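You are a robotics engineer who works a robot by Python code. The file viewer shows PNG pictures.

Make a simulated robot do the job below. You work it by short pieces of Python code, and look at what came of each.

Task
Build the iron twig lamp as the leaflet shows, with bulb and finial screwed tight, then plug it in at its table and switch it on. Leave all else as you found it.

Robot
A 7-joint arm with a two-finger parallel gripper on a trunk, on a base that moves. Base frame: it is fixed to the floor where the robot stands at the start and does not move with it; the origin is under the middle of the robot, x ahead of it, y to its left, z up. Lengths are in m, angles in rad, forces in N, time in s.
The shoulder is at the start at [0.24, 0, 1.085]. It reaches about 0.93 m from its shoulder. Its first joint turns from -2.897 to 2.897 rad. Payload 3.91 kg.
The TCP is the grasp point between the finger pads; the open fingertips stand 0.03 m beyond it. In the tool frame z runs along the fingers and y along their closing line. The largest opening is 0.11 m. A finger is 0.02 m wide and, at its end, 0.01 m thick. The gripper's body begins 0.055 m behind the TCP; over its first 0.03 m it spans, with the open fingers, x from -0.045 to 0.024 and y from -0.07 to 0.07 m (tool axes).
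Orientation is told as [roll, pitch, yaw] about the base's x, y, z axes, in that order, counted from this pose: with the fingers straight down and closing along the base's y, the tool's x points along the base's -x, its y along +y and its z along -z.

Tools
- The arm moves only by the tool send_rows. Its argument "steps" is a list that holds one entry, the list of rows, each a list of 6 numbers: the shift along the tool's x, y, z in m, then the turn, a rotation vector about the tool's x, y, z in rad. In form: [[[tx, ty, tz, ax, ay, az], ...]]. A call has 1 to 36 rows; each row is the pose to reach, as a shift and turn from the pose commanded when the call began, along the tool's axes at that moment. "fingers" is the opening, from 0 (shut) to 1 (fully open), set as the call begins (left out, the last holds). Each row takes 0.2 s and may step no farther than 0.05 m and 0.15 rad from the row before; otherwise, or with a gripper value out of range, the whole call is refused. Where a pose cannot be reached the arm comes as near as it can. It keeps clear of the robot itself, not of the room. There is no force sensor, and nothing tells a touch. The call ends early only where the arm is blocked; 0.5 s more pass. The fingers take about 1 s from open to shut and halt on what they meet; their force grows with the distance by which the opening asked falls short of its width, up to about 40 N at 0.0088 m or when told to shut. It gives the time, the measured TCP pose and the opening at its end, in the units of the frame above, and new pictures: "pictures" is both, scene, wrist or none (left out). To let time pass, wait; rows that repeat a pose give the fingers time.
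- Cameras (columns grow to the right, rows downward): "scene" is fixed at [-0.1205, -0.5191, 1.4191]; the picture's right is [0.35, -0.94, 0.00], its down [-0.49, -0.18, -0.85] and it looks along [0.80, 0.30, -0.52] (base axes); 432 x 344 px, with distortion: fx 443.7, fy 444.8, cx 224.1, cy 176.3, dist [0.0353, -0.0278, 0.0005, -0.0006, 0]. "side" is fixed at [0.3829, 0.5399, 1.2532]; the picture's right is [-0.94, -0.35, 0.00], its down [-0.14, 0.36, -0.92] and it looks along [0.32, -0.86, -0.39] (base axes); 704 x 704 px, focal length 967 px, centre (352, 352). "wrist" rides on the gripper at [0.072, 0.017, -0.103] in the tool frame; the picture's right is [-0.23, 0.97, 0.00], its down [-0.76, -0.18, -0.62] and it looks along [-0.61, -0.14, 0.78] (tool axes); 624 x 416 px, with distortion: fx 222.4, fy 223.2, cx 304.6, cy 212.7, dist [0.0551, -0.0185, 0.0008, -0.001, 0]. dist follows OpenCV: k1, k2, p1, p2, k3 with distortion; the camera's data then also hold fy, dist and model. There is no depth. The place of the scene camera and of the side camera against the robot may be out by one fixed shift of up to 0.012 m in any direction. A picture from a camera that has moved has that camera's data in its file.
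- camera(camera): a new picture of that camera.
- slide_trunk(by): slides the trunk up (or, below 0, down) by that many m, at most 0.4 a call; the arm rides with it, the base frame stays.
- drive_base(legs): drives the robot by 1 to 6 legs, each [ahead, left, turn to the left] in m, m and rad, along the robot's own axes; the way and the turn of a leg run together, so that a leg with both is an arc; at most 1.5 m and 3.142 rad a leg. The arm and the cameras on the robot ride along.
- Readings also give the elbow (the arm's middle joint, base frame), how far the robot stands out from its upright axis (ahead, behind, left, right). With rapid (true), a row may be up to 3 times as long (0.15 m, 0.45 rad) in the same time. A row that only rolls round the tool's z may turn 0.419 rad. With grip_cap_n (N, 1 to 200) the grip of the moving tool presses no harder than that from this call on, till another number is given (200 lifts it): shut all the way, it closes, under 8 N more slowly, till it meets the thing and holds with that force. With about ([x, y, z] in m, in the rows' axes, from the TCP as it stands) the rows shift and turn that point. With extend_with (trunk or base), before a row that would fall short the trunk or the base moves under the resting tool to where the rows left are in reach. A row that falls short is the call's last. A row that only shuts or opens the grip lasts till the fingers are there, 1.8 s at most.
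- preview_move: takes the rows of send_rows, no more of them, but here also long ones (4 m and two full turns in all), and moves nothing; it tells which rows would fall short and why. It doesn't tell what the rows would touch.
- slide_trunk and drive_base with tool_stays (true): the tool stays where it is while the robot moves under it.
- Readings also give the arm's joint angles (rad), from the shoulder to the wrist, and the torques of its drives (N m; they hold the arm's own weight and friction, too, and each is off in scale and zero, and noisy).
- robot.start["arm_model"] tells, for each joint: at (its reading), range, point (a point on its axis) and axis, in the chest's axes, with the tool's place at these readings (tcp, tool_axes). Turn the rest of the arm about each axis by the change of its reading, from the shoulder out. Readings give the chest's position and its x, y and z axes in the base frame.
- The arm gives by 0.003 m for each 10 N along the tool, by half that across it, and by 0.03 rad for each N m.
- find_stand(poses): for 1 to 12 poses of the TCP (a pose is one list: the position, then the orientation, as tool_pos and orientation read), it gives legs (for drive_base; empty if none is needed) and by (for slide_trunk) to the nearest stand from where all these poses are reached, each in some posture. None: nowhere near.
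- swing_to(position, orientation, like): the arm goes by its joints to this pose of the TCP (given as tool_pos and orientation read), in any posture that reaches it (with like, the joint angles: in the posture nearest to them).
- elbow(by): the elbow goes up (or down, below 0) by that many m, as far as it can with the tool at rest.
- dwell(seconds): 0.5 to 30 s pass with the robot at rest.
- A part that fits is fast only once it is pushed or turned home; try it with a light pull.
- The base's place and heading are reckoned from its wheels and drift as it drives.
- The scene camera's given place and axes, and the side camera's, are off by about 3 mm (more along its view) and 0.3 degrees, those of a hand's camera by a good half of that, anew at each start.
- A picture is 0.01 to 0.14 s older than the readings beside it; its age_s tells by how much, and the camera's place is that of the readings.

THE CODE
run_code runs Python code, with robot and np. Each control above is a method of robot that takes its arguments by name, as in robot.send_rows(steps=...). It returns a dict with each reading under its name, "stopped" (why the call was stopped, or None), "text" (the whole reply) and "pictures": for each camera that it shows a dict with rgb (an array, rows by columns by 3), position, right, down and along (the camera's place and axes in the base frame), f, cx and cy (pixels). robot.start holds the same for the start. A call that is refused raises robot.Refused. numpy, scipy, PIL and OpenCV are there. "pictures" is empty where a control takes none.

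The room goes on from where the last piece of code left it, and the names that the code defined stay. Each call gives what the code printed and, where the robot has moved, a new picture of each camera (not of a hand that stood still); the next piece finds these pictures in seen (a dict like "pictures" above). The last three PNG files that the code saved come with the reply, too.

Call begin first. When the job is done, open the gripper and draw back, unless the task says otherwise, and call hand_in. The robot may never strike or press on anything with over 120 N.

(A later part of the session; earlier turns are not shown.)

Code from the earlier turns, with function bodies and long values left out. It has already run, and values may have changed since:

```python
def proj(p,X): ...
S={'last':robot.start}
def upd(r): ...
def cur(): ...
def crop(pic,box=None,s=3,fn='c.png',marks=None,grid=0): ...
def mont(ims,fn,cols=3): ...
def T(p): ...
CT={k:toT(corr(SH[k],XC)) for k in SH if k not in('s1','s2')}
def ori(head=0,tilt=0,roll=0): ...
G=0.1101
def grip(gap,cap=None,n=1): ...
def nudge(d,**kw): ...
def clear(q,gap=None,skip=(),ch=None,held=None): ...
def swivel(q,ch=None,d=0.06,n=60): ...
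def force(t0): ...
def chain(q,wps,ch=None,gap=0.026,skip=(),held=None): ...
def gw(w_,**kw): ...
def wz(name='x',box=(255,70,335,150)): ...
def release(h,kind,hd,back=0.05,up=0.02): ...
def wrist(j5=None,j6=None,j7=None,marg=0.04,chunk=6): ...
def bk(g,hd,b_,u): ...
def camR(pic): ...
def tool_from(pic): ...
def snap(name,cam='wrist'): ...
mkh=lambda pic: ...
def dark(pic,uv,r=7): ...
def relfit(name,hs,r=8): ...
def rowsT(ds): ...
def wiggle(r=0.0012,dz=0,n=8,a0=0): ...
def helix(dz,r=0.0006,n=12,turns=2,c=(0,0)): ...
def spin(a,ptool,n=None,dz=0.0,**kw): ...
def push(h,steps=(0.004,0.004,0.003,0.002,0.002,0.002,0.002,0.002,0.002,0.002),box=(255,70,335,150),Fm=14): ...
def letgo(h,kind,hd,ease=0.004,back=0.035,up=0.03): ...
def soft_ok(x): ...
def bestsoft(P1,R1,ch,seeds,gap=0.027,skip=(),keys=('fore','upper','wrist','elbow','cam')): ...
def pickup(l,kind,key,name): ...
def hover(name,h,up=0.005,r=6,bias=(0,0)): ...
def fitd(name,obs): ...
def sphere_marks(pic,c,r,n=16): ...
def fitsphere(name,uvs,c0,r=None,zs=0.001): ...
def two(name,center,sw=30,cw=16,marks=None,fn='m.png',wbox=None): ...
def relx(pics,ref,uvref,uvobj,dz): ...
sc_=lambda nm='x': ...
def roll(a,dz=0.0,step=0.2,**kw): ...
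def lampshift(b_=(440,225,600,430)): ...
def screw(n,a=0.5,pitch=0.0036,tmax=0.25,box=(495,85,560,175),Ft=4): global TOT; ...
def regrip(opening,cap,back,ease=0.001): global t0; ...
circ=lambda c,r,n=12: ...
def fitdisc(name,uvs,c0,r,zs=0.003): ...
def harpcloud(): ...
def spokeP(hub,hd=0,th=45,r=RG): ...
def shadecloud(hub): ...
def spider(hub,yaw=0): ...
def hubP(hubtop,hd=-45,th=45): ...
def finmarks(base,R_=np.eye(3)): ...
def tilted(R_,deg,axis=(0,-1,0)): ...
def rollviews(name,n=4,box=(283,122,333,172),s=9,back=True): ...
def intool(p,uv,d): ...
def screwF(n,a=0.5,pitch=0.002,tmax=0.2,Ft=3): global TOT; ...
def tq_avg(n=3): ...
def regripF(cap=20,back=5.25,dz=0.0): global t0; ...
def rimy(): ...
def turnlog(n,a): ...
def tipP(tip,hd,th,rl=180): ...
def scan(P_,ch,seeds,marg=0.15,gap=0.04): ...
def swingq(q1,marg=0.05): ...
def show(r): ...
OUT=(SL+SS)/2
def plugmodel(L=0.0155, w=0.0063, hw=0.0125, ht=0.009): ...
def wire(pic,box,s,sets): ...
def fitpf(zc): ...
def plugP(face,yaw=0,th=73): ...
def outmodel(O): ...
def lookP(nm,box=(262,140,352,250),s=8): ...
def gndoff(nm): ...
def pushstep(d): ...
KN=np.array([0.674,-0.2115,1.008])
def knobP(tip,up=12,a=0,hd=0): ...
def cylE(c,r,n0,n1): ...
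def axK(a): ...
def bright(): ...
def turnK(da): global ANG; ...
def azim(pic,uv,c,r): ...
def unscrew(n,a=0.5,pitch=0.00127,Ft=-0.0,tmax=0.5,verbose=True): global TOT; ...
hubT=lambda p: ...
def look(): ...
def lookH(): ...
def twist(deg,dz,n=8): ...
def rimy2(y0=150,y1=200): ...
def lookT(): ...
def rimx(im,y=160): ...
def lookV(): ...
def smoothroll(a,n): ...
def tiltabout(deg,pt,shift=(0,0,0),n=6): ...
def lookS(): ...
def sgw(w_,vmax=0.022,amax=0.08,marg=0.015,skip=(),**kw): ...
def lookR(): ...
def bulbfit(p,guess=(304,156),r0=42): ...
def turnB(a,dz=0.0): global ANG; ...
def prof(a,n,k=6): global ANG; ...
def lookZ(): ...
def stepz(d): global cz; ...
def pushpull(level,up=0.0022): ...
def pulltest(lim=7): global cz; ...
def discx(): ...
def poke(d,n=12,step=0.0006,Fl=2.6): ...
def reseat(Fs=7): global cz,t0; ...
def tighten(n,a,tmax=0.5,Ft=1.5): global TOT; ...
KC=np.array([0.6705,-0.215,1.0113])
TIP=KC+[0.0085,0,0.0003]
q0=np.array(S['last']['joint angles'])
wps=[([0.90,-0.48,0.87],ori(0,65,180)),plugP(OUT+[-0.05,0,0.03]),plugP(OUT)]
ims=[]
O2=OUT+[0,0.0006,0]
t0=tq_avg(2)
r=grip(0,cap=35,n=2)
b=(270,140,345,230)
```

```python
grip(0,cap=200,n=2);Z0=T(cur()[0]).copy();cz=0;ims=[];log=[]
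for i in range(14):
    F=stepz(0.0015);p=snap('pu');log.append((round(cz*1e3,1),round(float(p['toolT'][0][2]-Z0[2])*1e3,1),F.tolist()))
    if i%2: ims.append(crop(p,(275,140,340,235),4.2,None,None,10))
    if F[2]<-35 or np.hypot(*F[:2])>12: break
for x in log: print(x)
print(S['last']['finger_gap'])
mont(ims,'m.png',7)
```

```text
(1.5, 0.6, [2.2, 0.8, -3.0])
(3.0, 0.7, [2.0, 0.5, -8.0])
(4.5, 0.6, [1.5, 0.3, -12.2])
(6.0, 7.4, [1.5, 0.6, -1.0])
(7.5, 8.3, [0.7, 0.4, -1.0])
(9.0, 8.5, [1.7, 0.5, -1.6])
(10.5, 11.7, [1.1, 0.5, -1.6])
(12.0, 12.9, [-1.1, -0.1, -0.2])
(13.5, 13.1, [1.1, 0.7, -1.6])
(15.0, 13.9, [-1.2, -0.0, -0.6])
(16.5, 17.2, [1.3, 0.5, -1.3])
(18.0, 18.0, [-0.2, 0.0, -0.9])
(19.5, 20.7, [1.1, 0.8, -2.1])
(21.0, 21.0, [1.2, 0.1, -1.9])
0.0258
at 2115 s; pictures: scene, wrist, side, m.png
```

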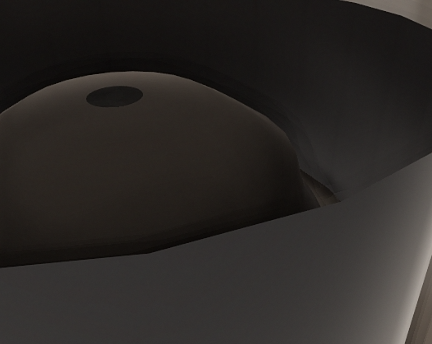

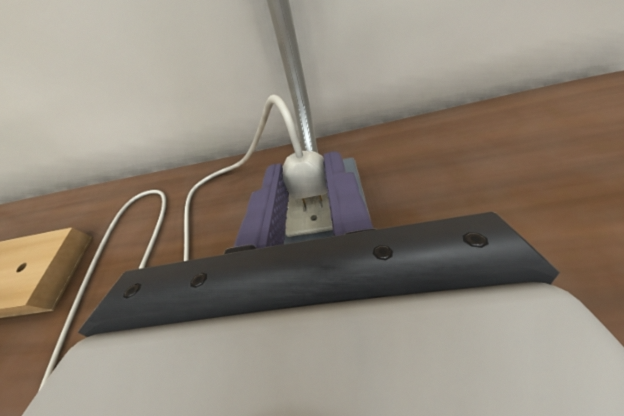

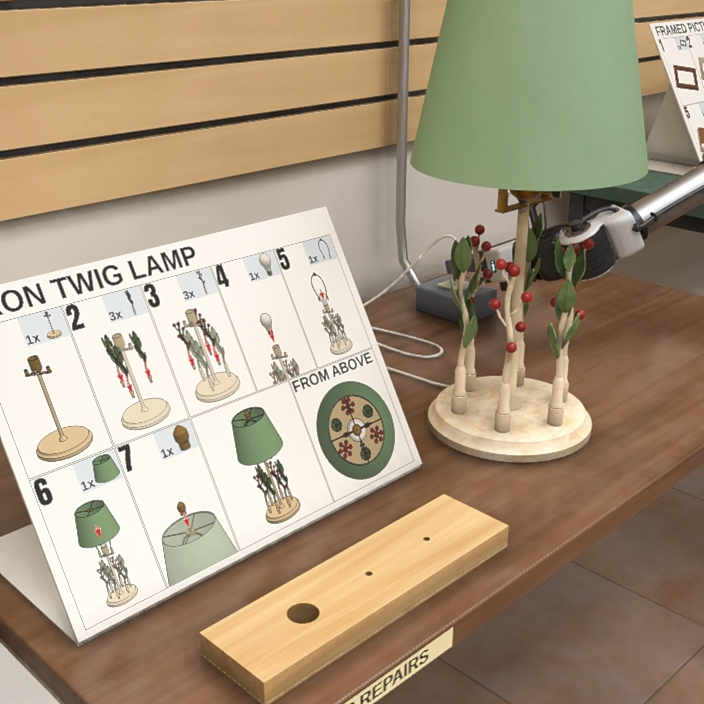

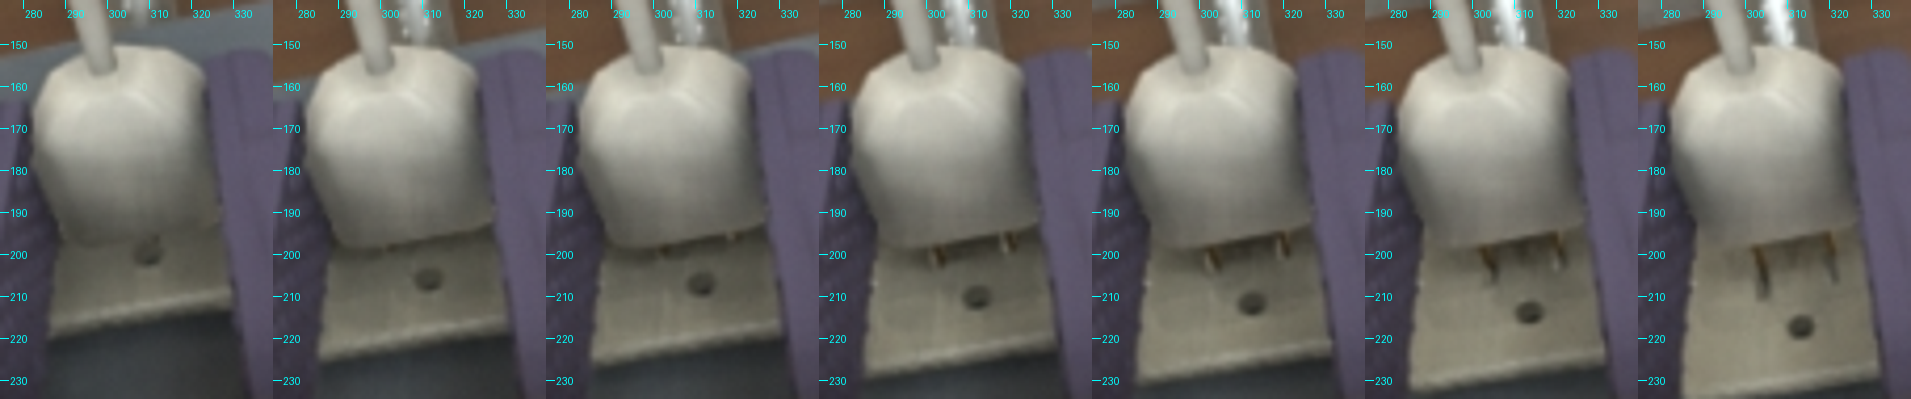

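```python
r=nudge([0,0,0.02],step=0.007);upd(robot.dwell(seconds=2));r=nudge([0,0,-0.02],step=0.007);upd(robot.dwell(seconds=0.5))
ims=[crop(snap('pu'),(275,140,340,235),4.2,None,None,10)];log=[]
t0=tq_avg(2)
for i in range(22):
    F=stepz(-0.0015);p=snap('pu');log.append((round(cz*1e3,1),round(float(p['toolT'][0][2]-Z0[2])*1e3,1),F.tolist()))
    if i%3==1: ims.append(crop(p,(275,140,340,235),4.2,None,None,10))
    if (cz>0.006 and F[2]>7) or F[2]>26 or np.hypot(*F[:2])>12: break
for x in log: print(x)
ims.append(crop(p,(275,140,340,235),4.2,None,None,10))
print(S['last']['finger_gap'])
mont(ims,'m.png',7)
```

```text
(19.5, 21.9, [-1.3, -0.7, 1.3])
(18.0, 18.7, [-1.0, -0.5, 0.8])
(16.5, 19.2, [-1.0, -0.5, 0.8])
(15.0, 17.9, [-1.4, -0.5, 1.3])
(13.5, 15.0, [-0.5, -0.1, 1.0])
(12.0, 13.8, [0.4, -0.0, 0.5])
(10.5, 10.8, [-1.2, -0.3, 1.1])
(9.0, 11.0, [-1.4, -0.7, 1.5])
(7.5, 8.6, [-0.3, -0.1, 1.2])
(6.0, 6.7, [-0.6, -0.3, 0.9])
(4.5, 4.6, [-0.2, -0.3, 0.6])
(3.0, 5.1, [-1.1, -0.2, 1.5])
(1.5, 2.9, [-0.6, -0.5, 1.0])
(0.0, 1.9, [0.7, -0.0, 0.2])
(-1.5, -0.2, [1.4, 0.4, 1.0])
(-3.0, -0.3, [-2.2, -1.0, 5.0])
(-4.5, -0.4, [-1.7, -0.9, 6.7])
(-6.0, 0.3, [-0.4, 2.0, 10.2])
(-7.5, 0.2, [-0.4, 3.1, 13.7])
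(-9.0, 0.2, [-3.0, 1.0, 16.0])
(-10.5, 0.4, [-1.0, 1.3, 19.9])
(-12.0, 0.4, [-1.2, 3.3, 20.1])
0.0258
at 2131 s; pictures: scene, wrist, side, m.png
```

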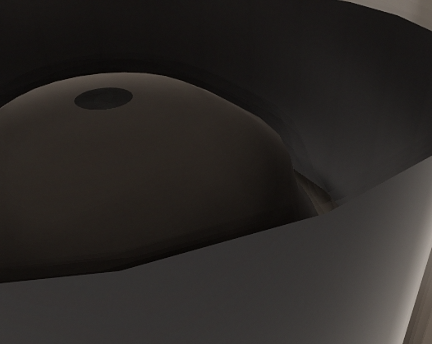

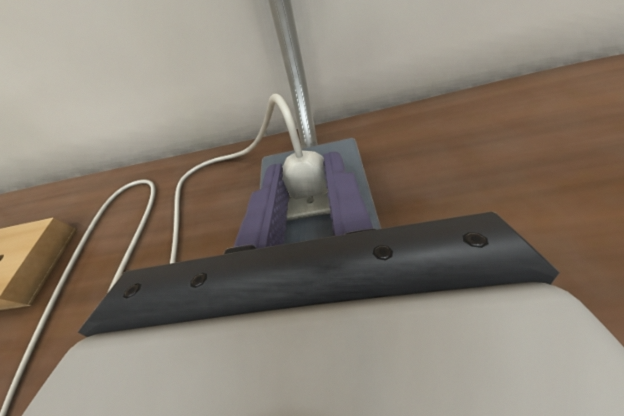

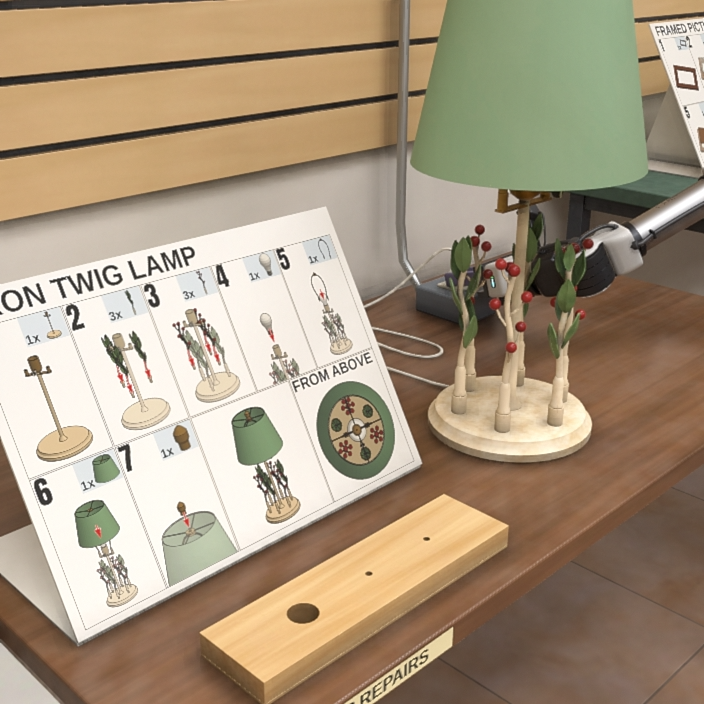

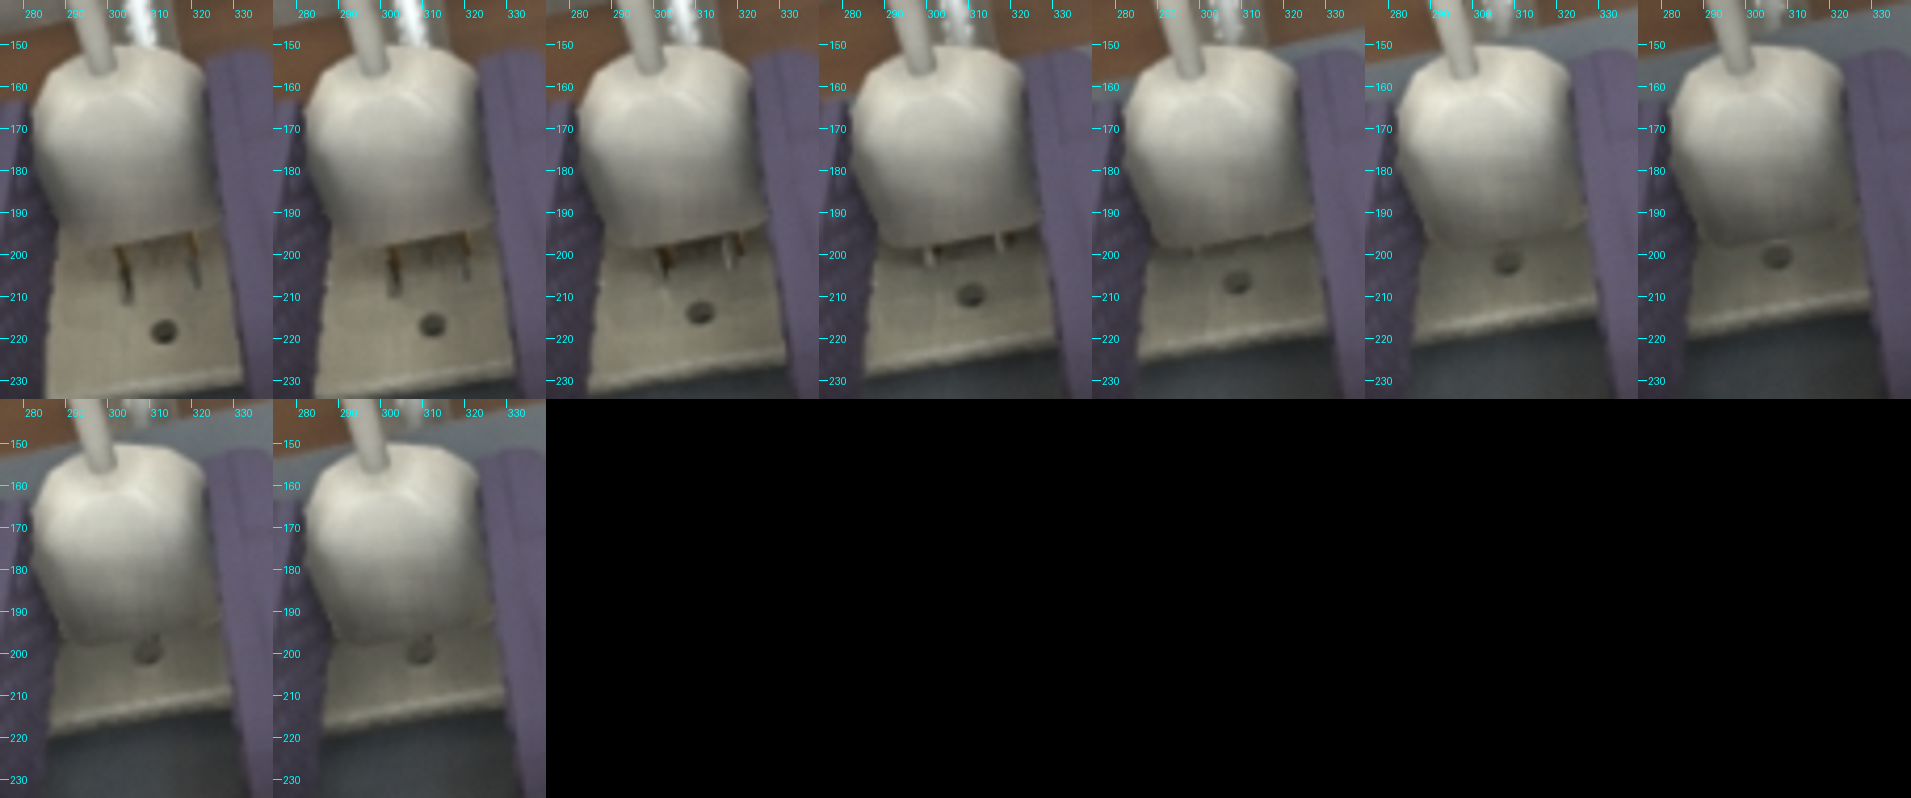

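```python
log=[]
for i in range(16):
    F=force(t0)[0];d=0.002 if F[2]>8 else 0.0008
    F=stepz(d);p=snap('pu');log.append((round(cz*1e3,1),round(float(p['toolT'][0][2]-Z0[2])*1e3,1),F.tolist()))
    if F[2]<-5: break
for x in log: print(x)
i0=crop(p,(275,140,340,235),7,None,None,10)
for i in range(6):
    F=force(t0)[0]
    if F[2]>-0.8: break
    stepz(-0.0007)
print(force(t0)[0])
grip(0.045,cap=20,n=3);p=snap('pu2');i1=crop(p,(275,140,340,235),7,None,None,10)
mont([i0,i1,crop(CT['pa0'],(275,140,340,235),7,None,None,10)],'m.png',3)
```

```text
(-10.0, 0.4, [2.5, 4.4, 15.7])
(-8.0, 0.4, [2.2, 4.1, 12.6])
(-6.0, 0.5, [2.2, 3.6, 8.7])
(-4.0, 0.5, [2.6, 3.6, 4.9])
(-3.2, 0.5, [3.3, 3.5, 2.6])
(-2.4, 0.4, [4.0, 3.7, 0.6])
(-1.6, 0.5, [4.2, 4.5, -1.0])
(-0.8, 0.5, [1.7, 3.4, -0.1])
(0.0, 0.1, [4.0, 4.2, -2.7])
(0.8, 0.2, [1.5, 4.7, -4.3])
(1.6, 0.2, [4.3, 4.0, -6.6])
[-0.   2.5 -0.5]
at 2137 s; pictures: scene, wrist, side, m.png
```

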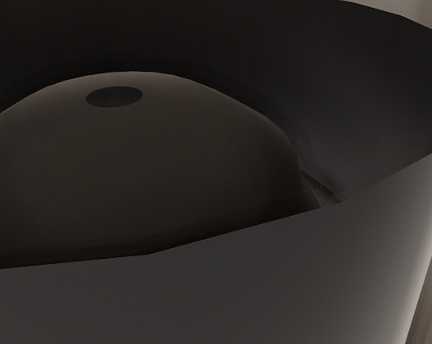

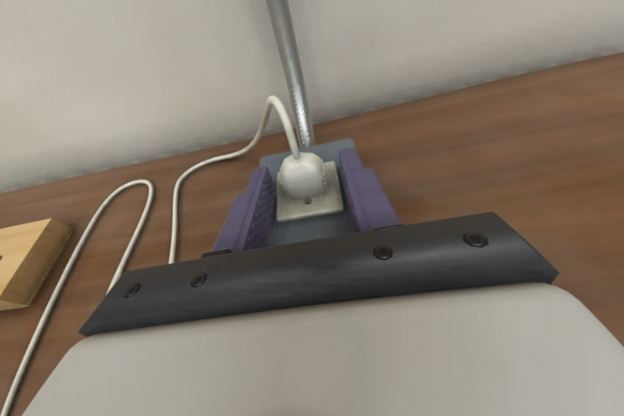

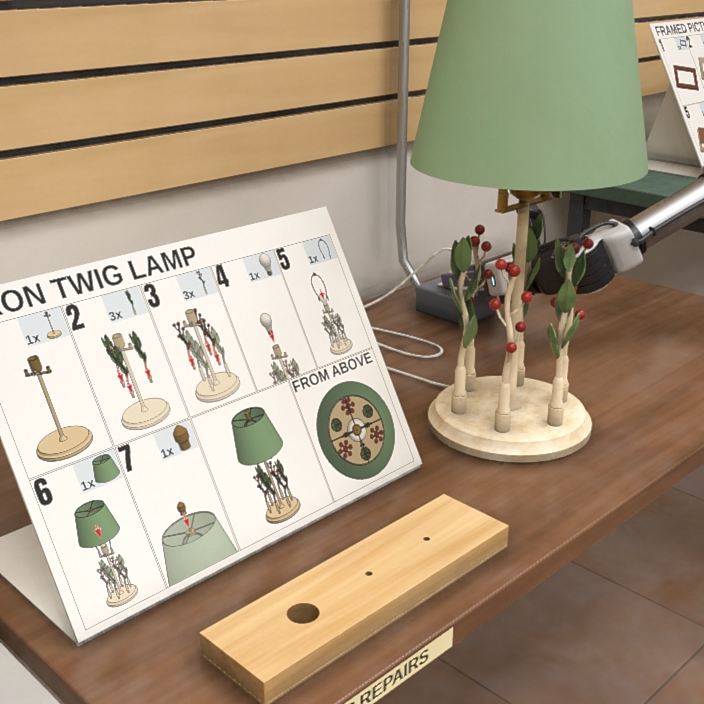

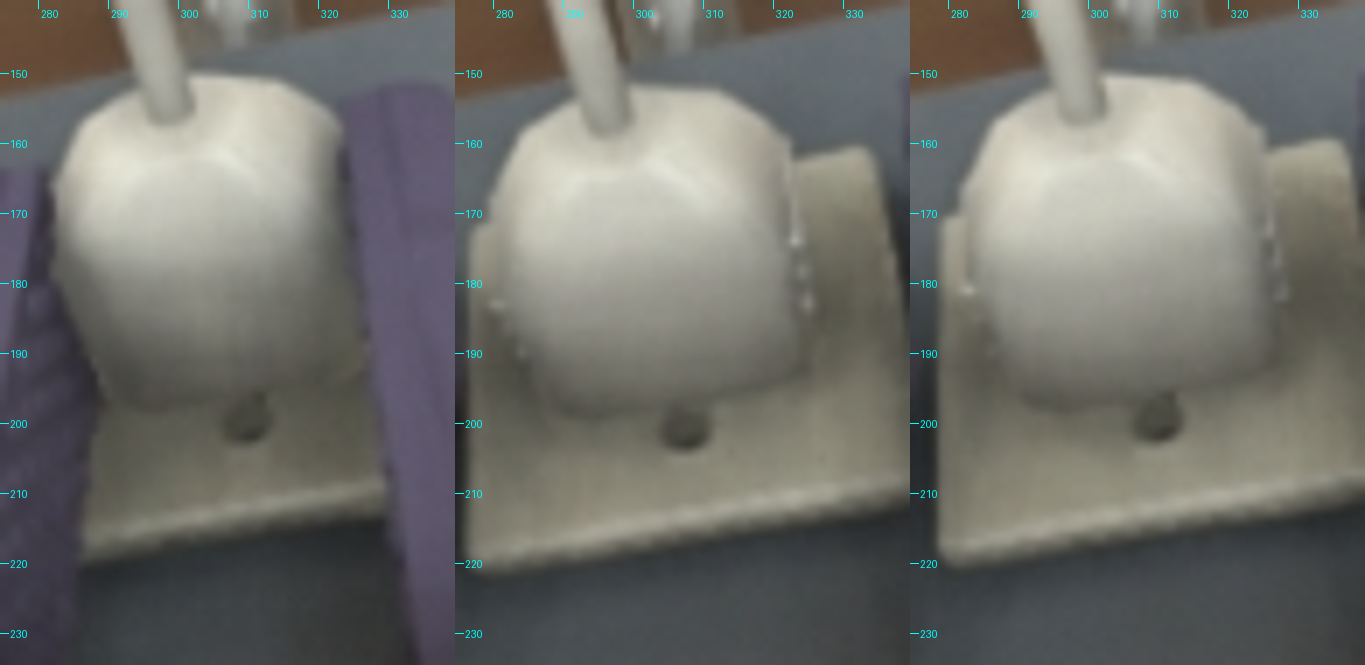

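```python
gw(plugP(O2+[-0.022,0,0.007]),marg=0.0,skip=('plugIn','box'),step=0.008)
gw(plugP(O2+[-0.06,0,0.035]),marg=0.004,skip=('plugIn',))
q0=np.array(S['last']['joint angles'])
wps=[([0.93,-0.58,0.85],ori(50,65,180)),([0.97,-0.55,0.93],ori(40,25,180))]
Q=chain(q0,wps,gap=0.045)
```

```text
[ 0.96  -0.47   0.793] [0.429, 1.271, -2.018, 1.389, -0.183, -1.014, -1.183] {}
[ 0.924 -0.471  0.82 ] [0.506, 1.311, -2.021, 1.593, -0.152, -1.127, -1.236] {}
ok   [ 0.93 -0.58  0.85] [ 0.91  1.36 -1.89  1.43 -0.57  0.29 -1.29] elb [ 0.51 -0.88  1.06] {}
ok   [ 0.97 -0.55  0.93] [ 0.3   2.03 -2.54  1.18 -0.4   0.62 -0.5 ] elb [ 0.59 -0.7   1.28] {}
at 2139 s; pictures: scene, wrist, side
```

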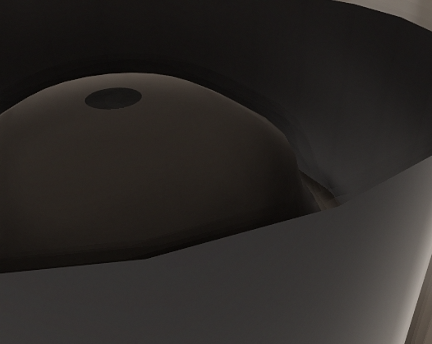

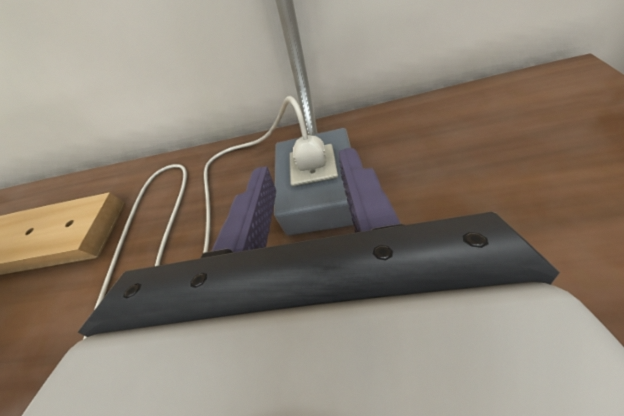

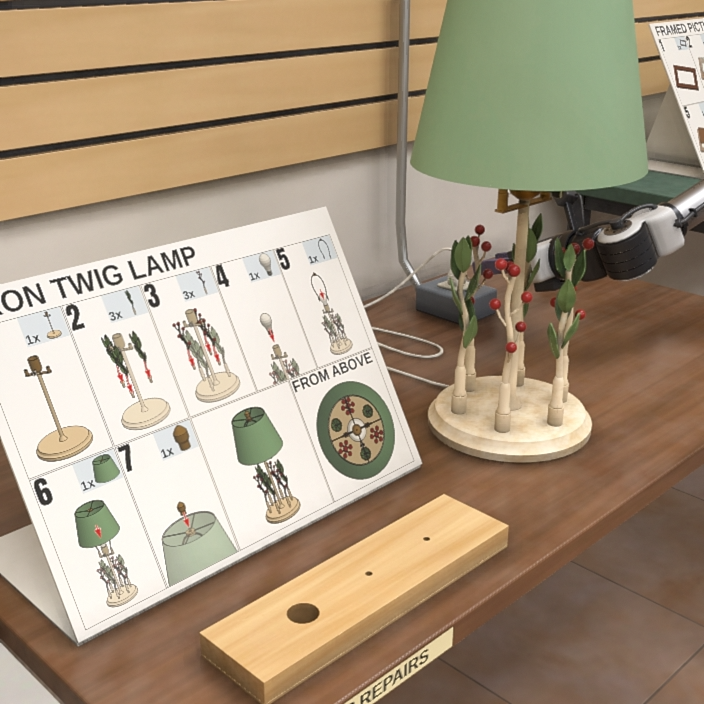

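```python
mont([crop(CT['q0'],(150,0,480,250),2.9,None),crop(CT['o2'],(150,20,480,270),2.9,None),crop(CT['sw0'],(0,0,624,416),1.53,None).rotate(180),crop(CT['sw1'],(0,0,624,416),1.53,None).rotate(180)],'m.png',2)
```

```text
at 2139 s; pictures: m.png
```

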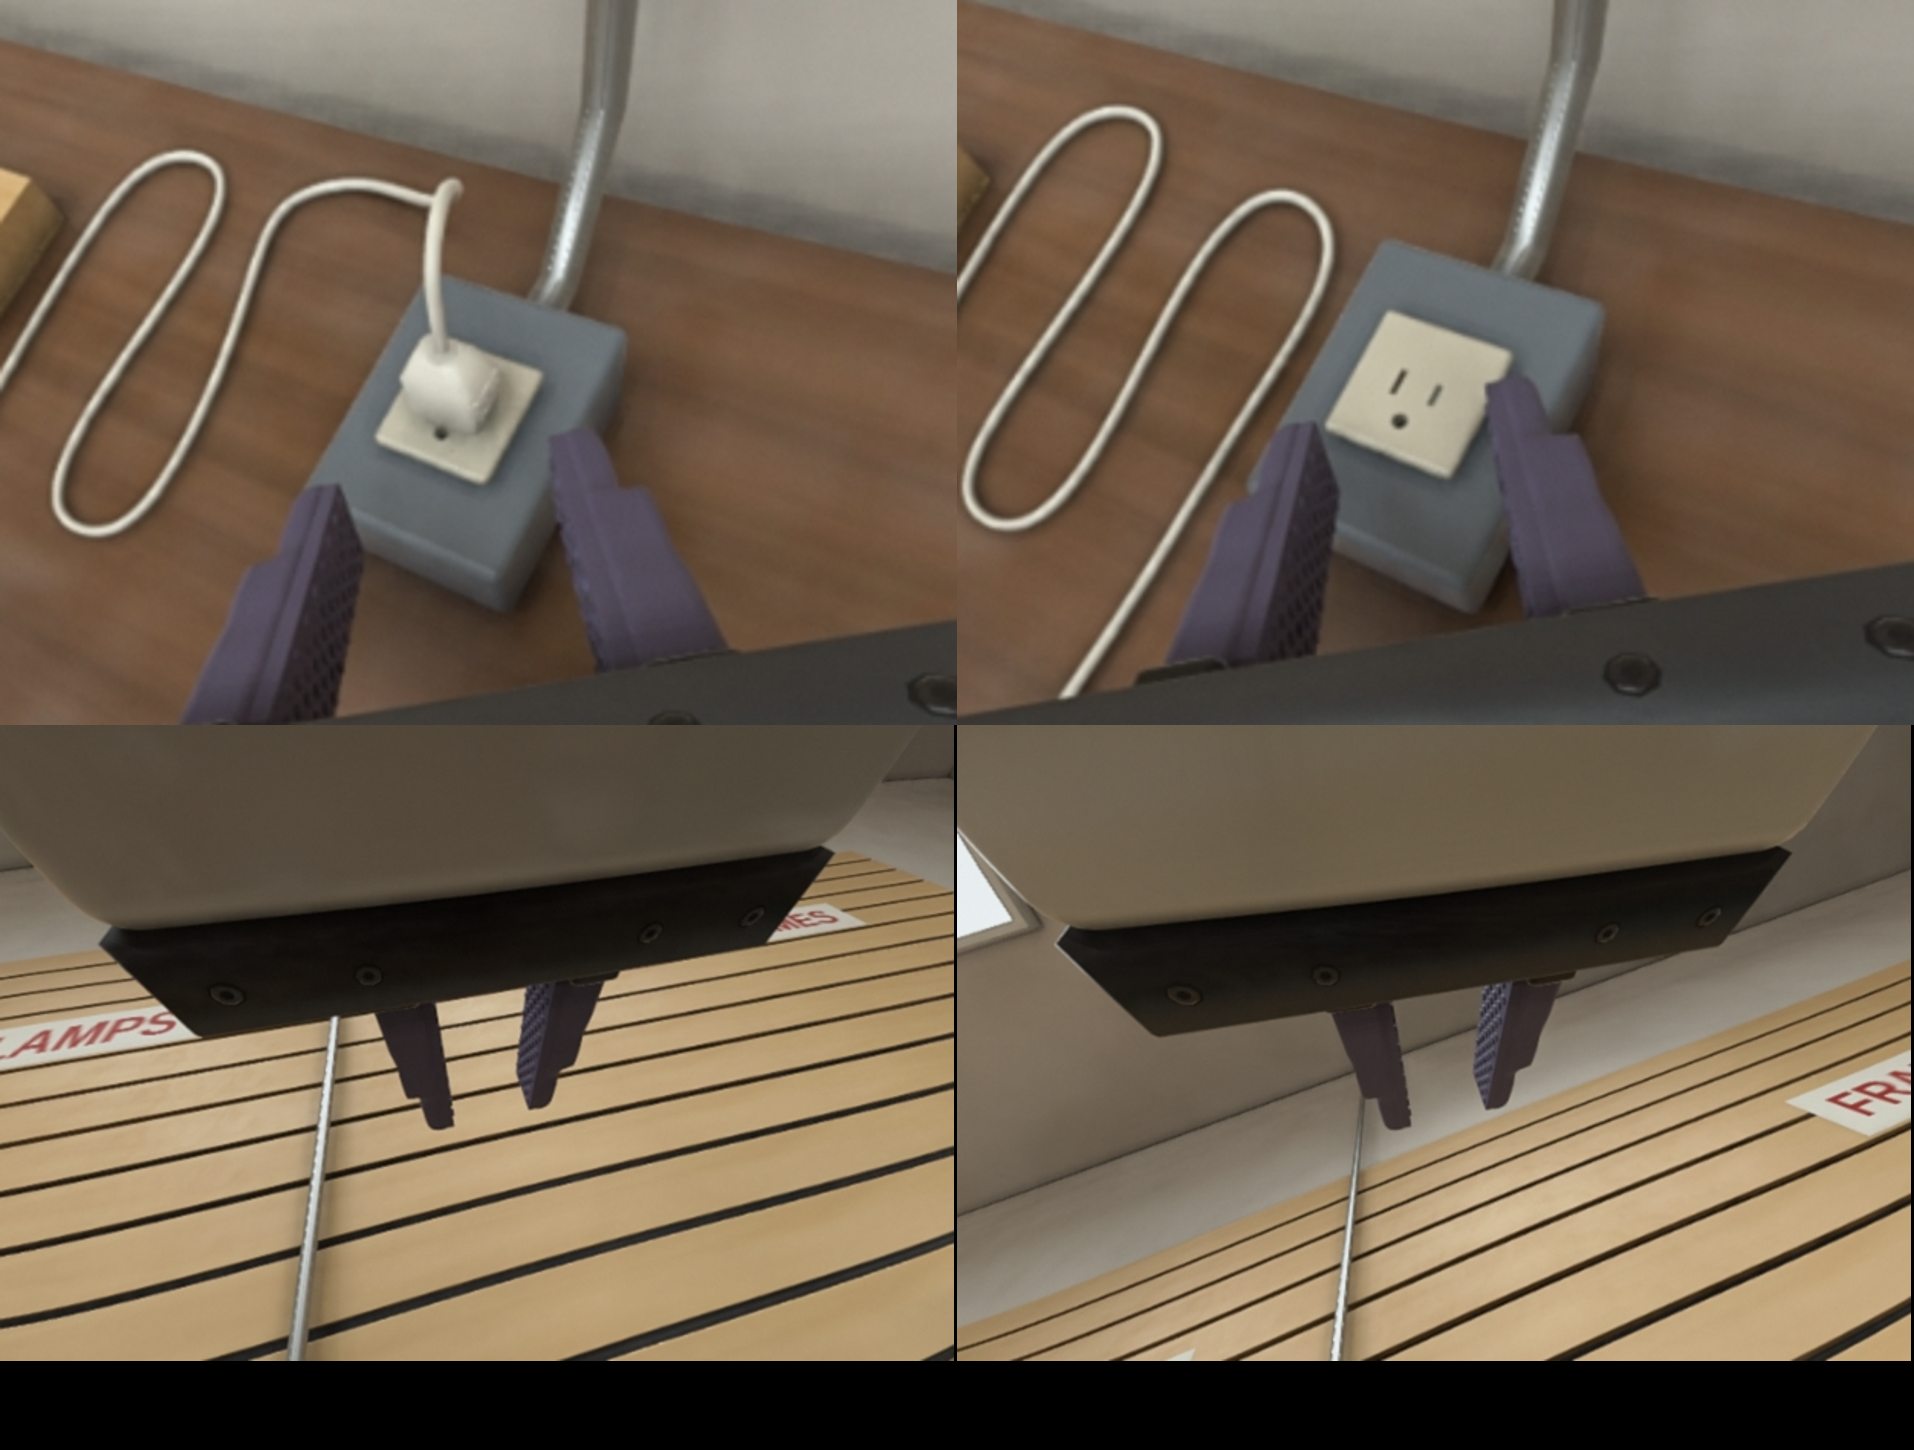

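```python
gw(([0.87,-0.50,0.93],ori(0,73,180)),marg=0.02)
gw(([0.84,-0.54,1.06],ori(0,75,180)),marg=0.03,fingers=0.026/G)
show(roll(np.pi,step=0.3))
show(upd(robot.elbow(by=-0.4)))
q0=np.array(S['last']['joint angles'])
wps=[([0.70,-0.48,1.0],ori(0,95,0)),([0.56,-0.35,0.95],ori(10,98,0)),knobP(KN+[-0.11,-0.03,-0.035],12,0,5),knobP(TIP-axK(0)*0.05,20,0),knobP(TIP-axK(-42)*0.02,20,-42),knobP(TIP,20,-42),knobP(TIP,20,0),knobP(TIP,20,52)]
Q=chain(q0,wps,gap=0.026)
```

```text
[ 0.868 -0.5    0.932] [0.696, 1.496, -1.939, 1.99, -0.002, -1.269, -1.335] {}
[ 0.84  -0.539  1.059] [0.867, 1.695, -1.742, 2.21, 0.211, -1.292, -1.422] {}
None [0.593, 0.574, -0.935, 2.21, -0.11, -1.353, 0.532] [ 0.84  -0.539  1.058] [ 0.461 -0.717  0.856]
None [0.246, 0.428, -0.518, 2.211, -0.168, -1.325, 0.3] [ 0.84  -0.539  1.059] [ 0.441 -0.645  0.833]
ok   [ 0.7  -0.48  1.  ] [ 0.19 -0.25 -0.66  2.43 -0.78 -0.65  0.46] elb [ 0.21 -0.59  0.79] {}
ok   [ 0.56 -0.35  0.95] [ 0.07 -0.66 -0.88  2.36 -1.73 -0.38  1.13] elb [ 0.06 -0.58  0.85] {}
ok   [ 0.535 -0.244  0.967] [ 0.31 -0.46 -1.42  2.07 -1.98 -0.78  1.24] elb [ 0.13 -0.54  0.82] {}
ok   [ 0.604 -0.215  0.984] [ 0.84 -0.42 -1.81  1.85 -2.16 -0.78  1.42] elb [ 0.19 -0.48  0.82] {'finger': (0.031, 'L3')}
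ok   [ 0.632 -0.226  0.999] [ 0.77 -0.68 -1.48  2.04 -2.07 -0.18  0.53] elb [ 0.13 -0.44  0.86] {'finger': (0.013, 'shadeL'), 'body': (0.025, 'shadeL')}
ok   [ 0.651 -0.222  1.004] [ 0.86 -0.71 -1.52  2.01 -2.07 -0.14  0.51] elb [ 0.14 -0.42  0.87] {'finger': (0.011, 'lamp'), 'body': (0.005, 'shadeL')}
ok   [ 0.651 -0.215  1.001] [ 1.06 -0.45 -1.93  1.82 -2.12 -0.68  1.39] elb [ 0.21 -0.46  0.83] {'finger': (0.011, 'lamp'), 'body': (0.006, 'shadeL'), 'cam': (0.031, 'L3')}
ok   [ 0.651 -0.207  1.005] [ 1.23 -0.6  -2.13  1.65 -2.13 -1.01  2.2 ] elb [ 0.22 -0.41  0.86] {'finger': (0.007, 'shadeL'), 'body': (0.003, 'shadeL')}
at 2145 s; pictures: scene, wrist, side
```

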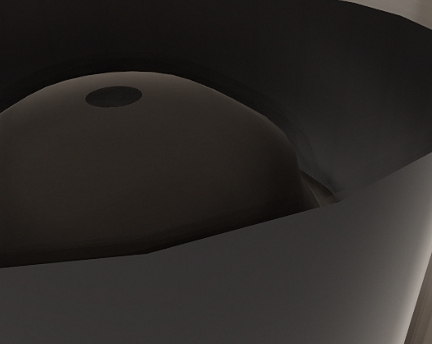

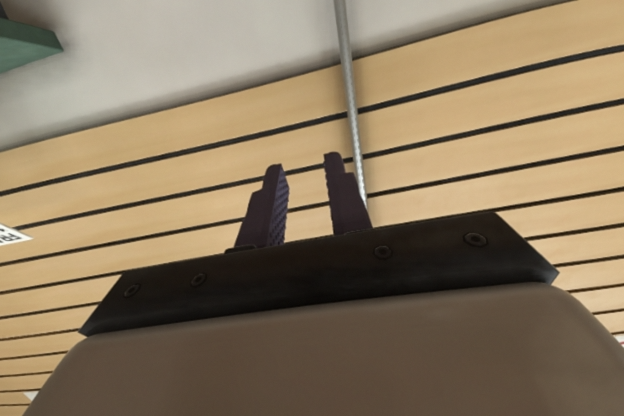

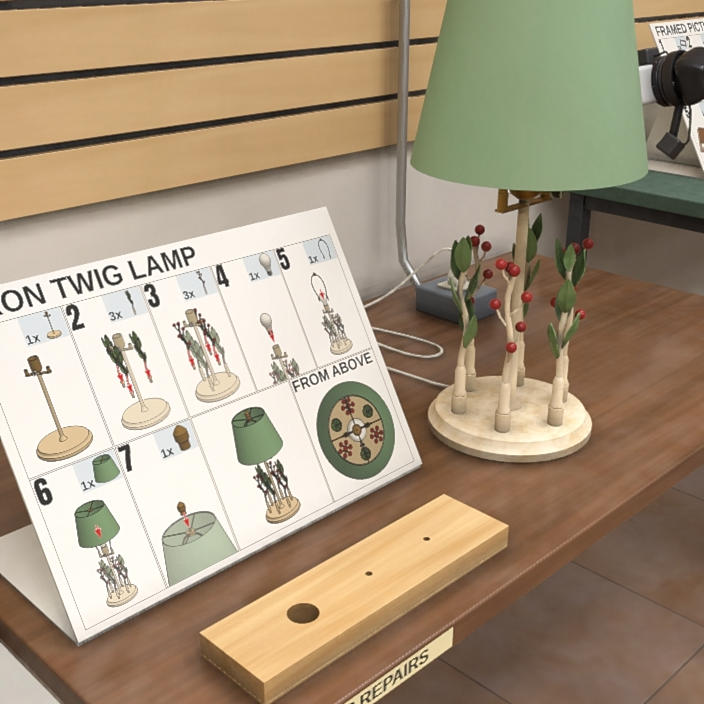

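```python
Qs=swivel(q0,None,0.06,40)
q1=min(Qs,key=lambda x:abs(x[2]-0.35));print(np.round(q1,2))
try: swingq(q1)
except Exception as e: print('E',e)
q0=np.array(S['last']['joint angles'])
Q=chain(q0,wps,gap=0.026)
```

```text
[-0.52  0.4   0.34  2.21 -0.24 -1.26 -0.01]
None [-1.288, 1.763, 1.77, 2.215, -0.143, -0.869, -1.719] [ 0.839 -0.54   1.061] [ 0.4  -0.29  1.21]
E off
ok   [ 0.7  -0.48  1.  ] [-1.85  1.33  2.07  2.43  0.82 -0.71 -1.87] elb [ 0.2  -0.28  1.05] {}
ok   [ 0.56 -0.35  0.95] [-2.45  1.33  2.26  2.36  1.66 -0.48 -2.57] elb [ 0.02 -0.38  1.04] {}
FAIL [ 0.535 -0.244  0.967] [-1.98  1.87  2.55  2.1   1.59 -1.21 -2.98] elb [ 0.14 -0.29  1.23] {}
FAIL [ 0.604 -0.215  0.984] [-1.93  1.91  2.4   1.92  1.52 -1.29 -2.98] elb [ 0.17 -0.29  1.24] {'finger': (-0.005, 'shadeL')}
FAIL [ 0.632 -0.226  0.999] [-2.38  0.58  1.61  2.04  1.29  0.28 -2.77] elb [ 0.15 -0.46  0.85] {'finger': (-0.005, 'shadeL'), 'body': (0.025, 'shadeL')}
ok   [ 0.651 -0.222  1.004] [-2.28  0.62  1.56  2.01  1.31  0.22 -2.81] elb [ 0.16 -0.44  0.85] {'finger': (0.011, 'lamp'), 'body': (0.005, 'shadeL')}
ok   [ 0.651 -0.215  1.001] [-2.05  0.42  1.16  1.81  1.06  0.71 -1.77] elb [ 0.22 -0.46  0.82] {'finger': (0.011, 'lamp'), 'body': (0.006, 'shadeL'), 'cam': (0.031, 'L3')}
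ok   [ 0.651 -0.207  1.005] [-1.89  0.58  0.98  1.65  1.03  1.03 -0.95] elb [ 0.23 -0.41  0.86] {'finger': (0.007, 'shadeL'), 'body': (0.003, 'shadeL')}
at 2150 s; pictures: scene, wrist, side
```

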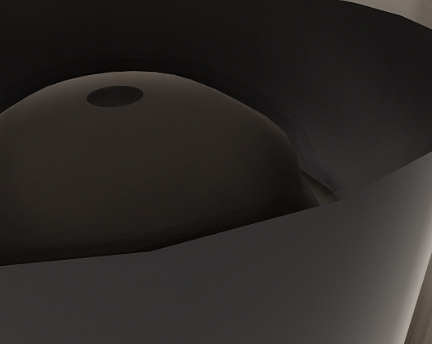

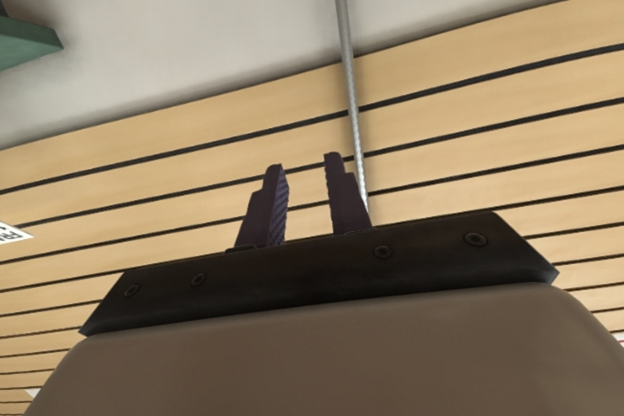

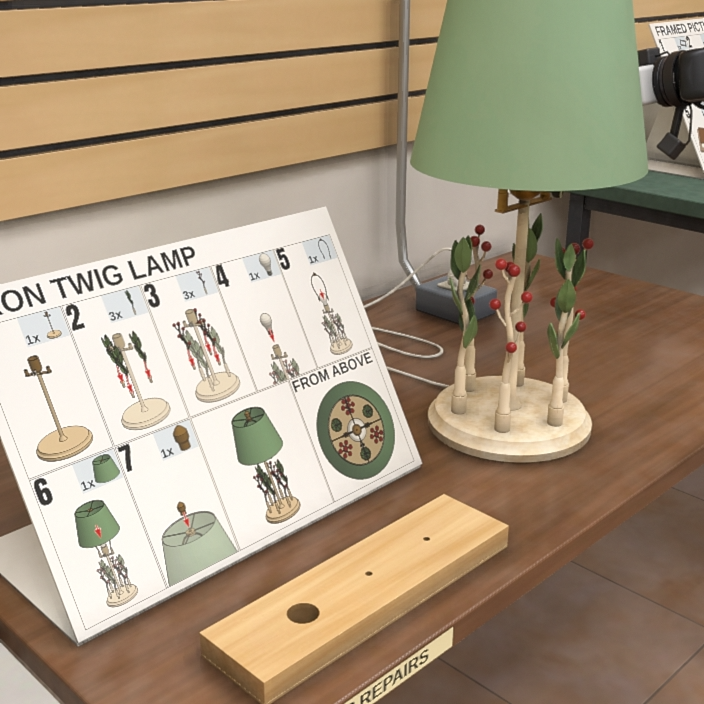

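```python
a=snap('x','side');print(lampshift(),rimy2(),rimx(a['rgb']))
qa=np.array([0.246,0.428,-0.518,2.211,-0.168,-1.325,0.3]);qb=q0
print([min((v[0],k,v[1]) for k,v in (clear(qa+(qb-qa)*t) or {'none':(9,'')}).items()) for t in np.linspace(0,1,9)])
show(upd(robot.elbow(by=-0.2)));show(upd(robot.elbow(by=-0.2)))
q0=np.array(S['last']['joint angles'])
Q=chain(q0,wps,gap=0.026)
```

```text
[-0.0, -0.3, -0.4, -0.2] [180.7, 184.2, 186.8, 187.3, 184.0] (np.int64(413), np.int64(646))
[(0.067, 'fore', 'table'), (0.089, 'elbow', 'table'), (9, 'none', ''), (9, 'none', ''), (0.113, 'fore', 'shadeL'), (0.072, 'fore', 'shadeL'), (0.063, 'fore', 'shadeL'), (0.09, 'fore', 'shadeL'), (0.114, 'fore', 'shadeL')]
None [-1.316, 1.194, 1.473, 2.215, -0.284, -0.998, -1.014] [ 0.839 -0.54   1.061] [ 0.387 -0.304  1.014]
None [-0.536, 0.398, 0.361, 2.215, -0.241, -1.262, -0.012] [ 0.839 -0.54   1.061] [ 0.418 -0.546  0.827]
ok   [ 0.7  -0.48  1.  ] [-0.76 -0.2   0.19  2.43 -0.86 -0.8   0.67] elb [ 0.24 -0.65  0.79] {}
ok   [ 0.56 -0.35  0.95] [-0.97 -0.34 -0.18  2.36 -1.47 -0.94  1.11] elb [ 0.21 -0.69  0.8 ] {}
ok   [ 0.535 -0.244  0.967] [-1.04 -0.01 -0.34  2.07 -1.63 -1.23  1.12] elb [ 0.27 -0.59  0.79] {}
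ok   [ 0.604 -0.215  0.984] [-0.98  0.16 -0.28  1.85 -1.74 -1.16  1.24] elb [ 0.31 -0.54  0.8 ] {'finger': (0.031, 'L3')}
ok   [ 0.632 -0.226  0.999] [-0.9   0.08 -0.22  2.04 -1.42 -0.86  0.31] elb [ 0.3  -0.57  0.79] {'finger': (0.013, 'shadeL'), 'body': (0.025, 'shadeL')}
ok   [ 0.651 -0.222  1.004] [-0.89  0.12 -0.2   2.01 -1.39 -0.83  0.29] elb [ 0.31 -0.56  0.79] {'finger': (0.011, 'lamp'), 'body': (0.005, 'shadeL')}
ok   [ 0.651 -0.215  1.001] [-0.93  0.22 -0.23  1.82 -1.68 -1.07  1.22] elb [ 0.33 -0.53  0.8 ] {'finger': (0.011, 'lamp'), 'body': (0.006, 'shadeL'), 'cam': (0.031, 'L3')}
ok   [ 0.651 -0.207  1.005] [-1.02  0.4  -0.21  1.65 -1.65 -1.44  2.05] elb [ 0.35 -0.47  0.83] {'finger': (0.007, 'shadeL'), 'body': (0.003, 'shadeL')}
at 2154 s; pictures: scene, wrist, side
```

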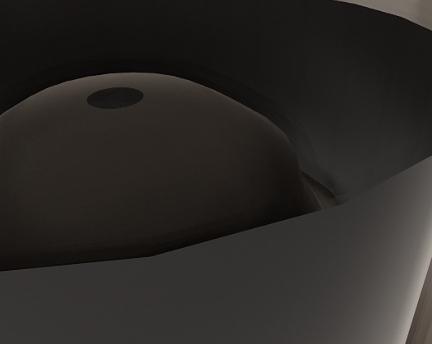

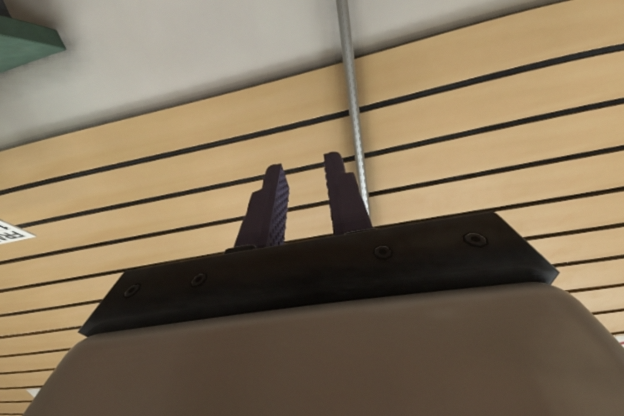

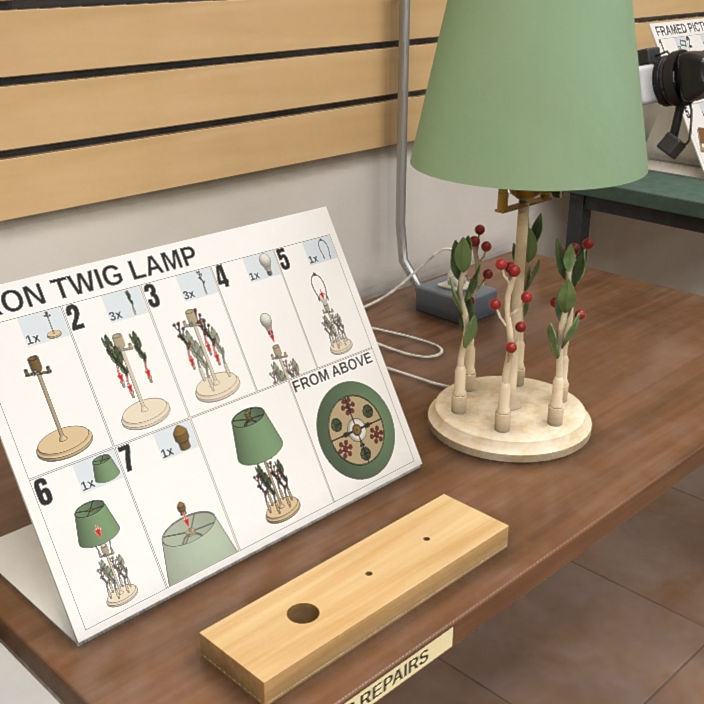

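```python
for w_ in wps[:3]: gw(w_,marg=0.03)
gw(wps[3],marg=0.012,fingers=0.026/G);upd(robot.dwell(seconds=0.5));p1=snap('n20')
gw(wps[4],marg=0.006,step=0.015);upd(robot.dwell(seconds=0.5));p=snap('n21')
ims=[]
for q_ in(p1,p):
    u=proj(q_,KC);ims.append(wire(q_,(u[0]-30,u[1]-33,u[0]+30,u[1]+27),13,[(cylE(KC,0.0075,0.0005,0.0065),(0,255,0))]))
mont(ims,'m.png',2);pt,Rt=p['toolT'];print('tip',pt+Rt@[0,0,0.03]-KC)
```

```text
[ 0.698 -0.481  1.   ] [-0.74, -0.202, 0.175, 2.442, -0.841, -0.794, 0.654] {}
[ 0.562 -0.35   0.949] [-0.953, -0.344, -0.188, 2.354, -1.48, -0.934, 1.117] {}
[ 0.537 -0.243  0.968] [-1.019, -0.007, -0.358, 2.068, -1.635, -1.223, 1.122] {}
[ 0.604 -0.214  0.984] [-0.949, 0.157, -0.307, 1.852, -1.73, -1.169, 1.239] {'finger': (0.03, 'L3')}
[ 0.63  -0.227  0.997] [-0.864, 0.07, -0.258, 2.044, -1.429, -0.859, 0.307] {'finger': (0.013, 'shadeL'), 'body': (0.028, 'shadeL')}
tip [-0.013  -0.0048 -0.0055]
at 2163 s; pictures: scene, wrist, side, m.png
```

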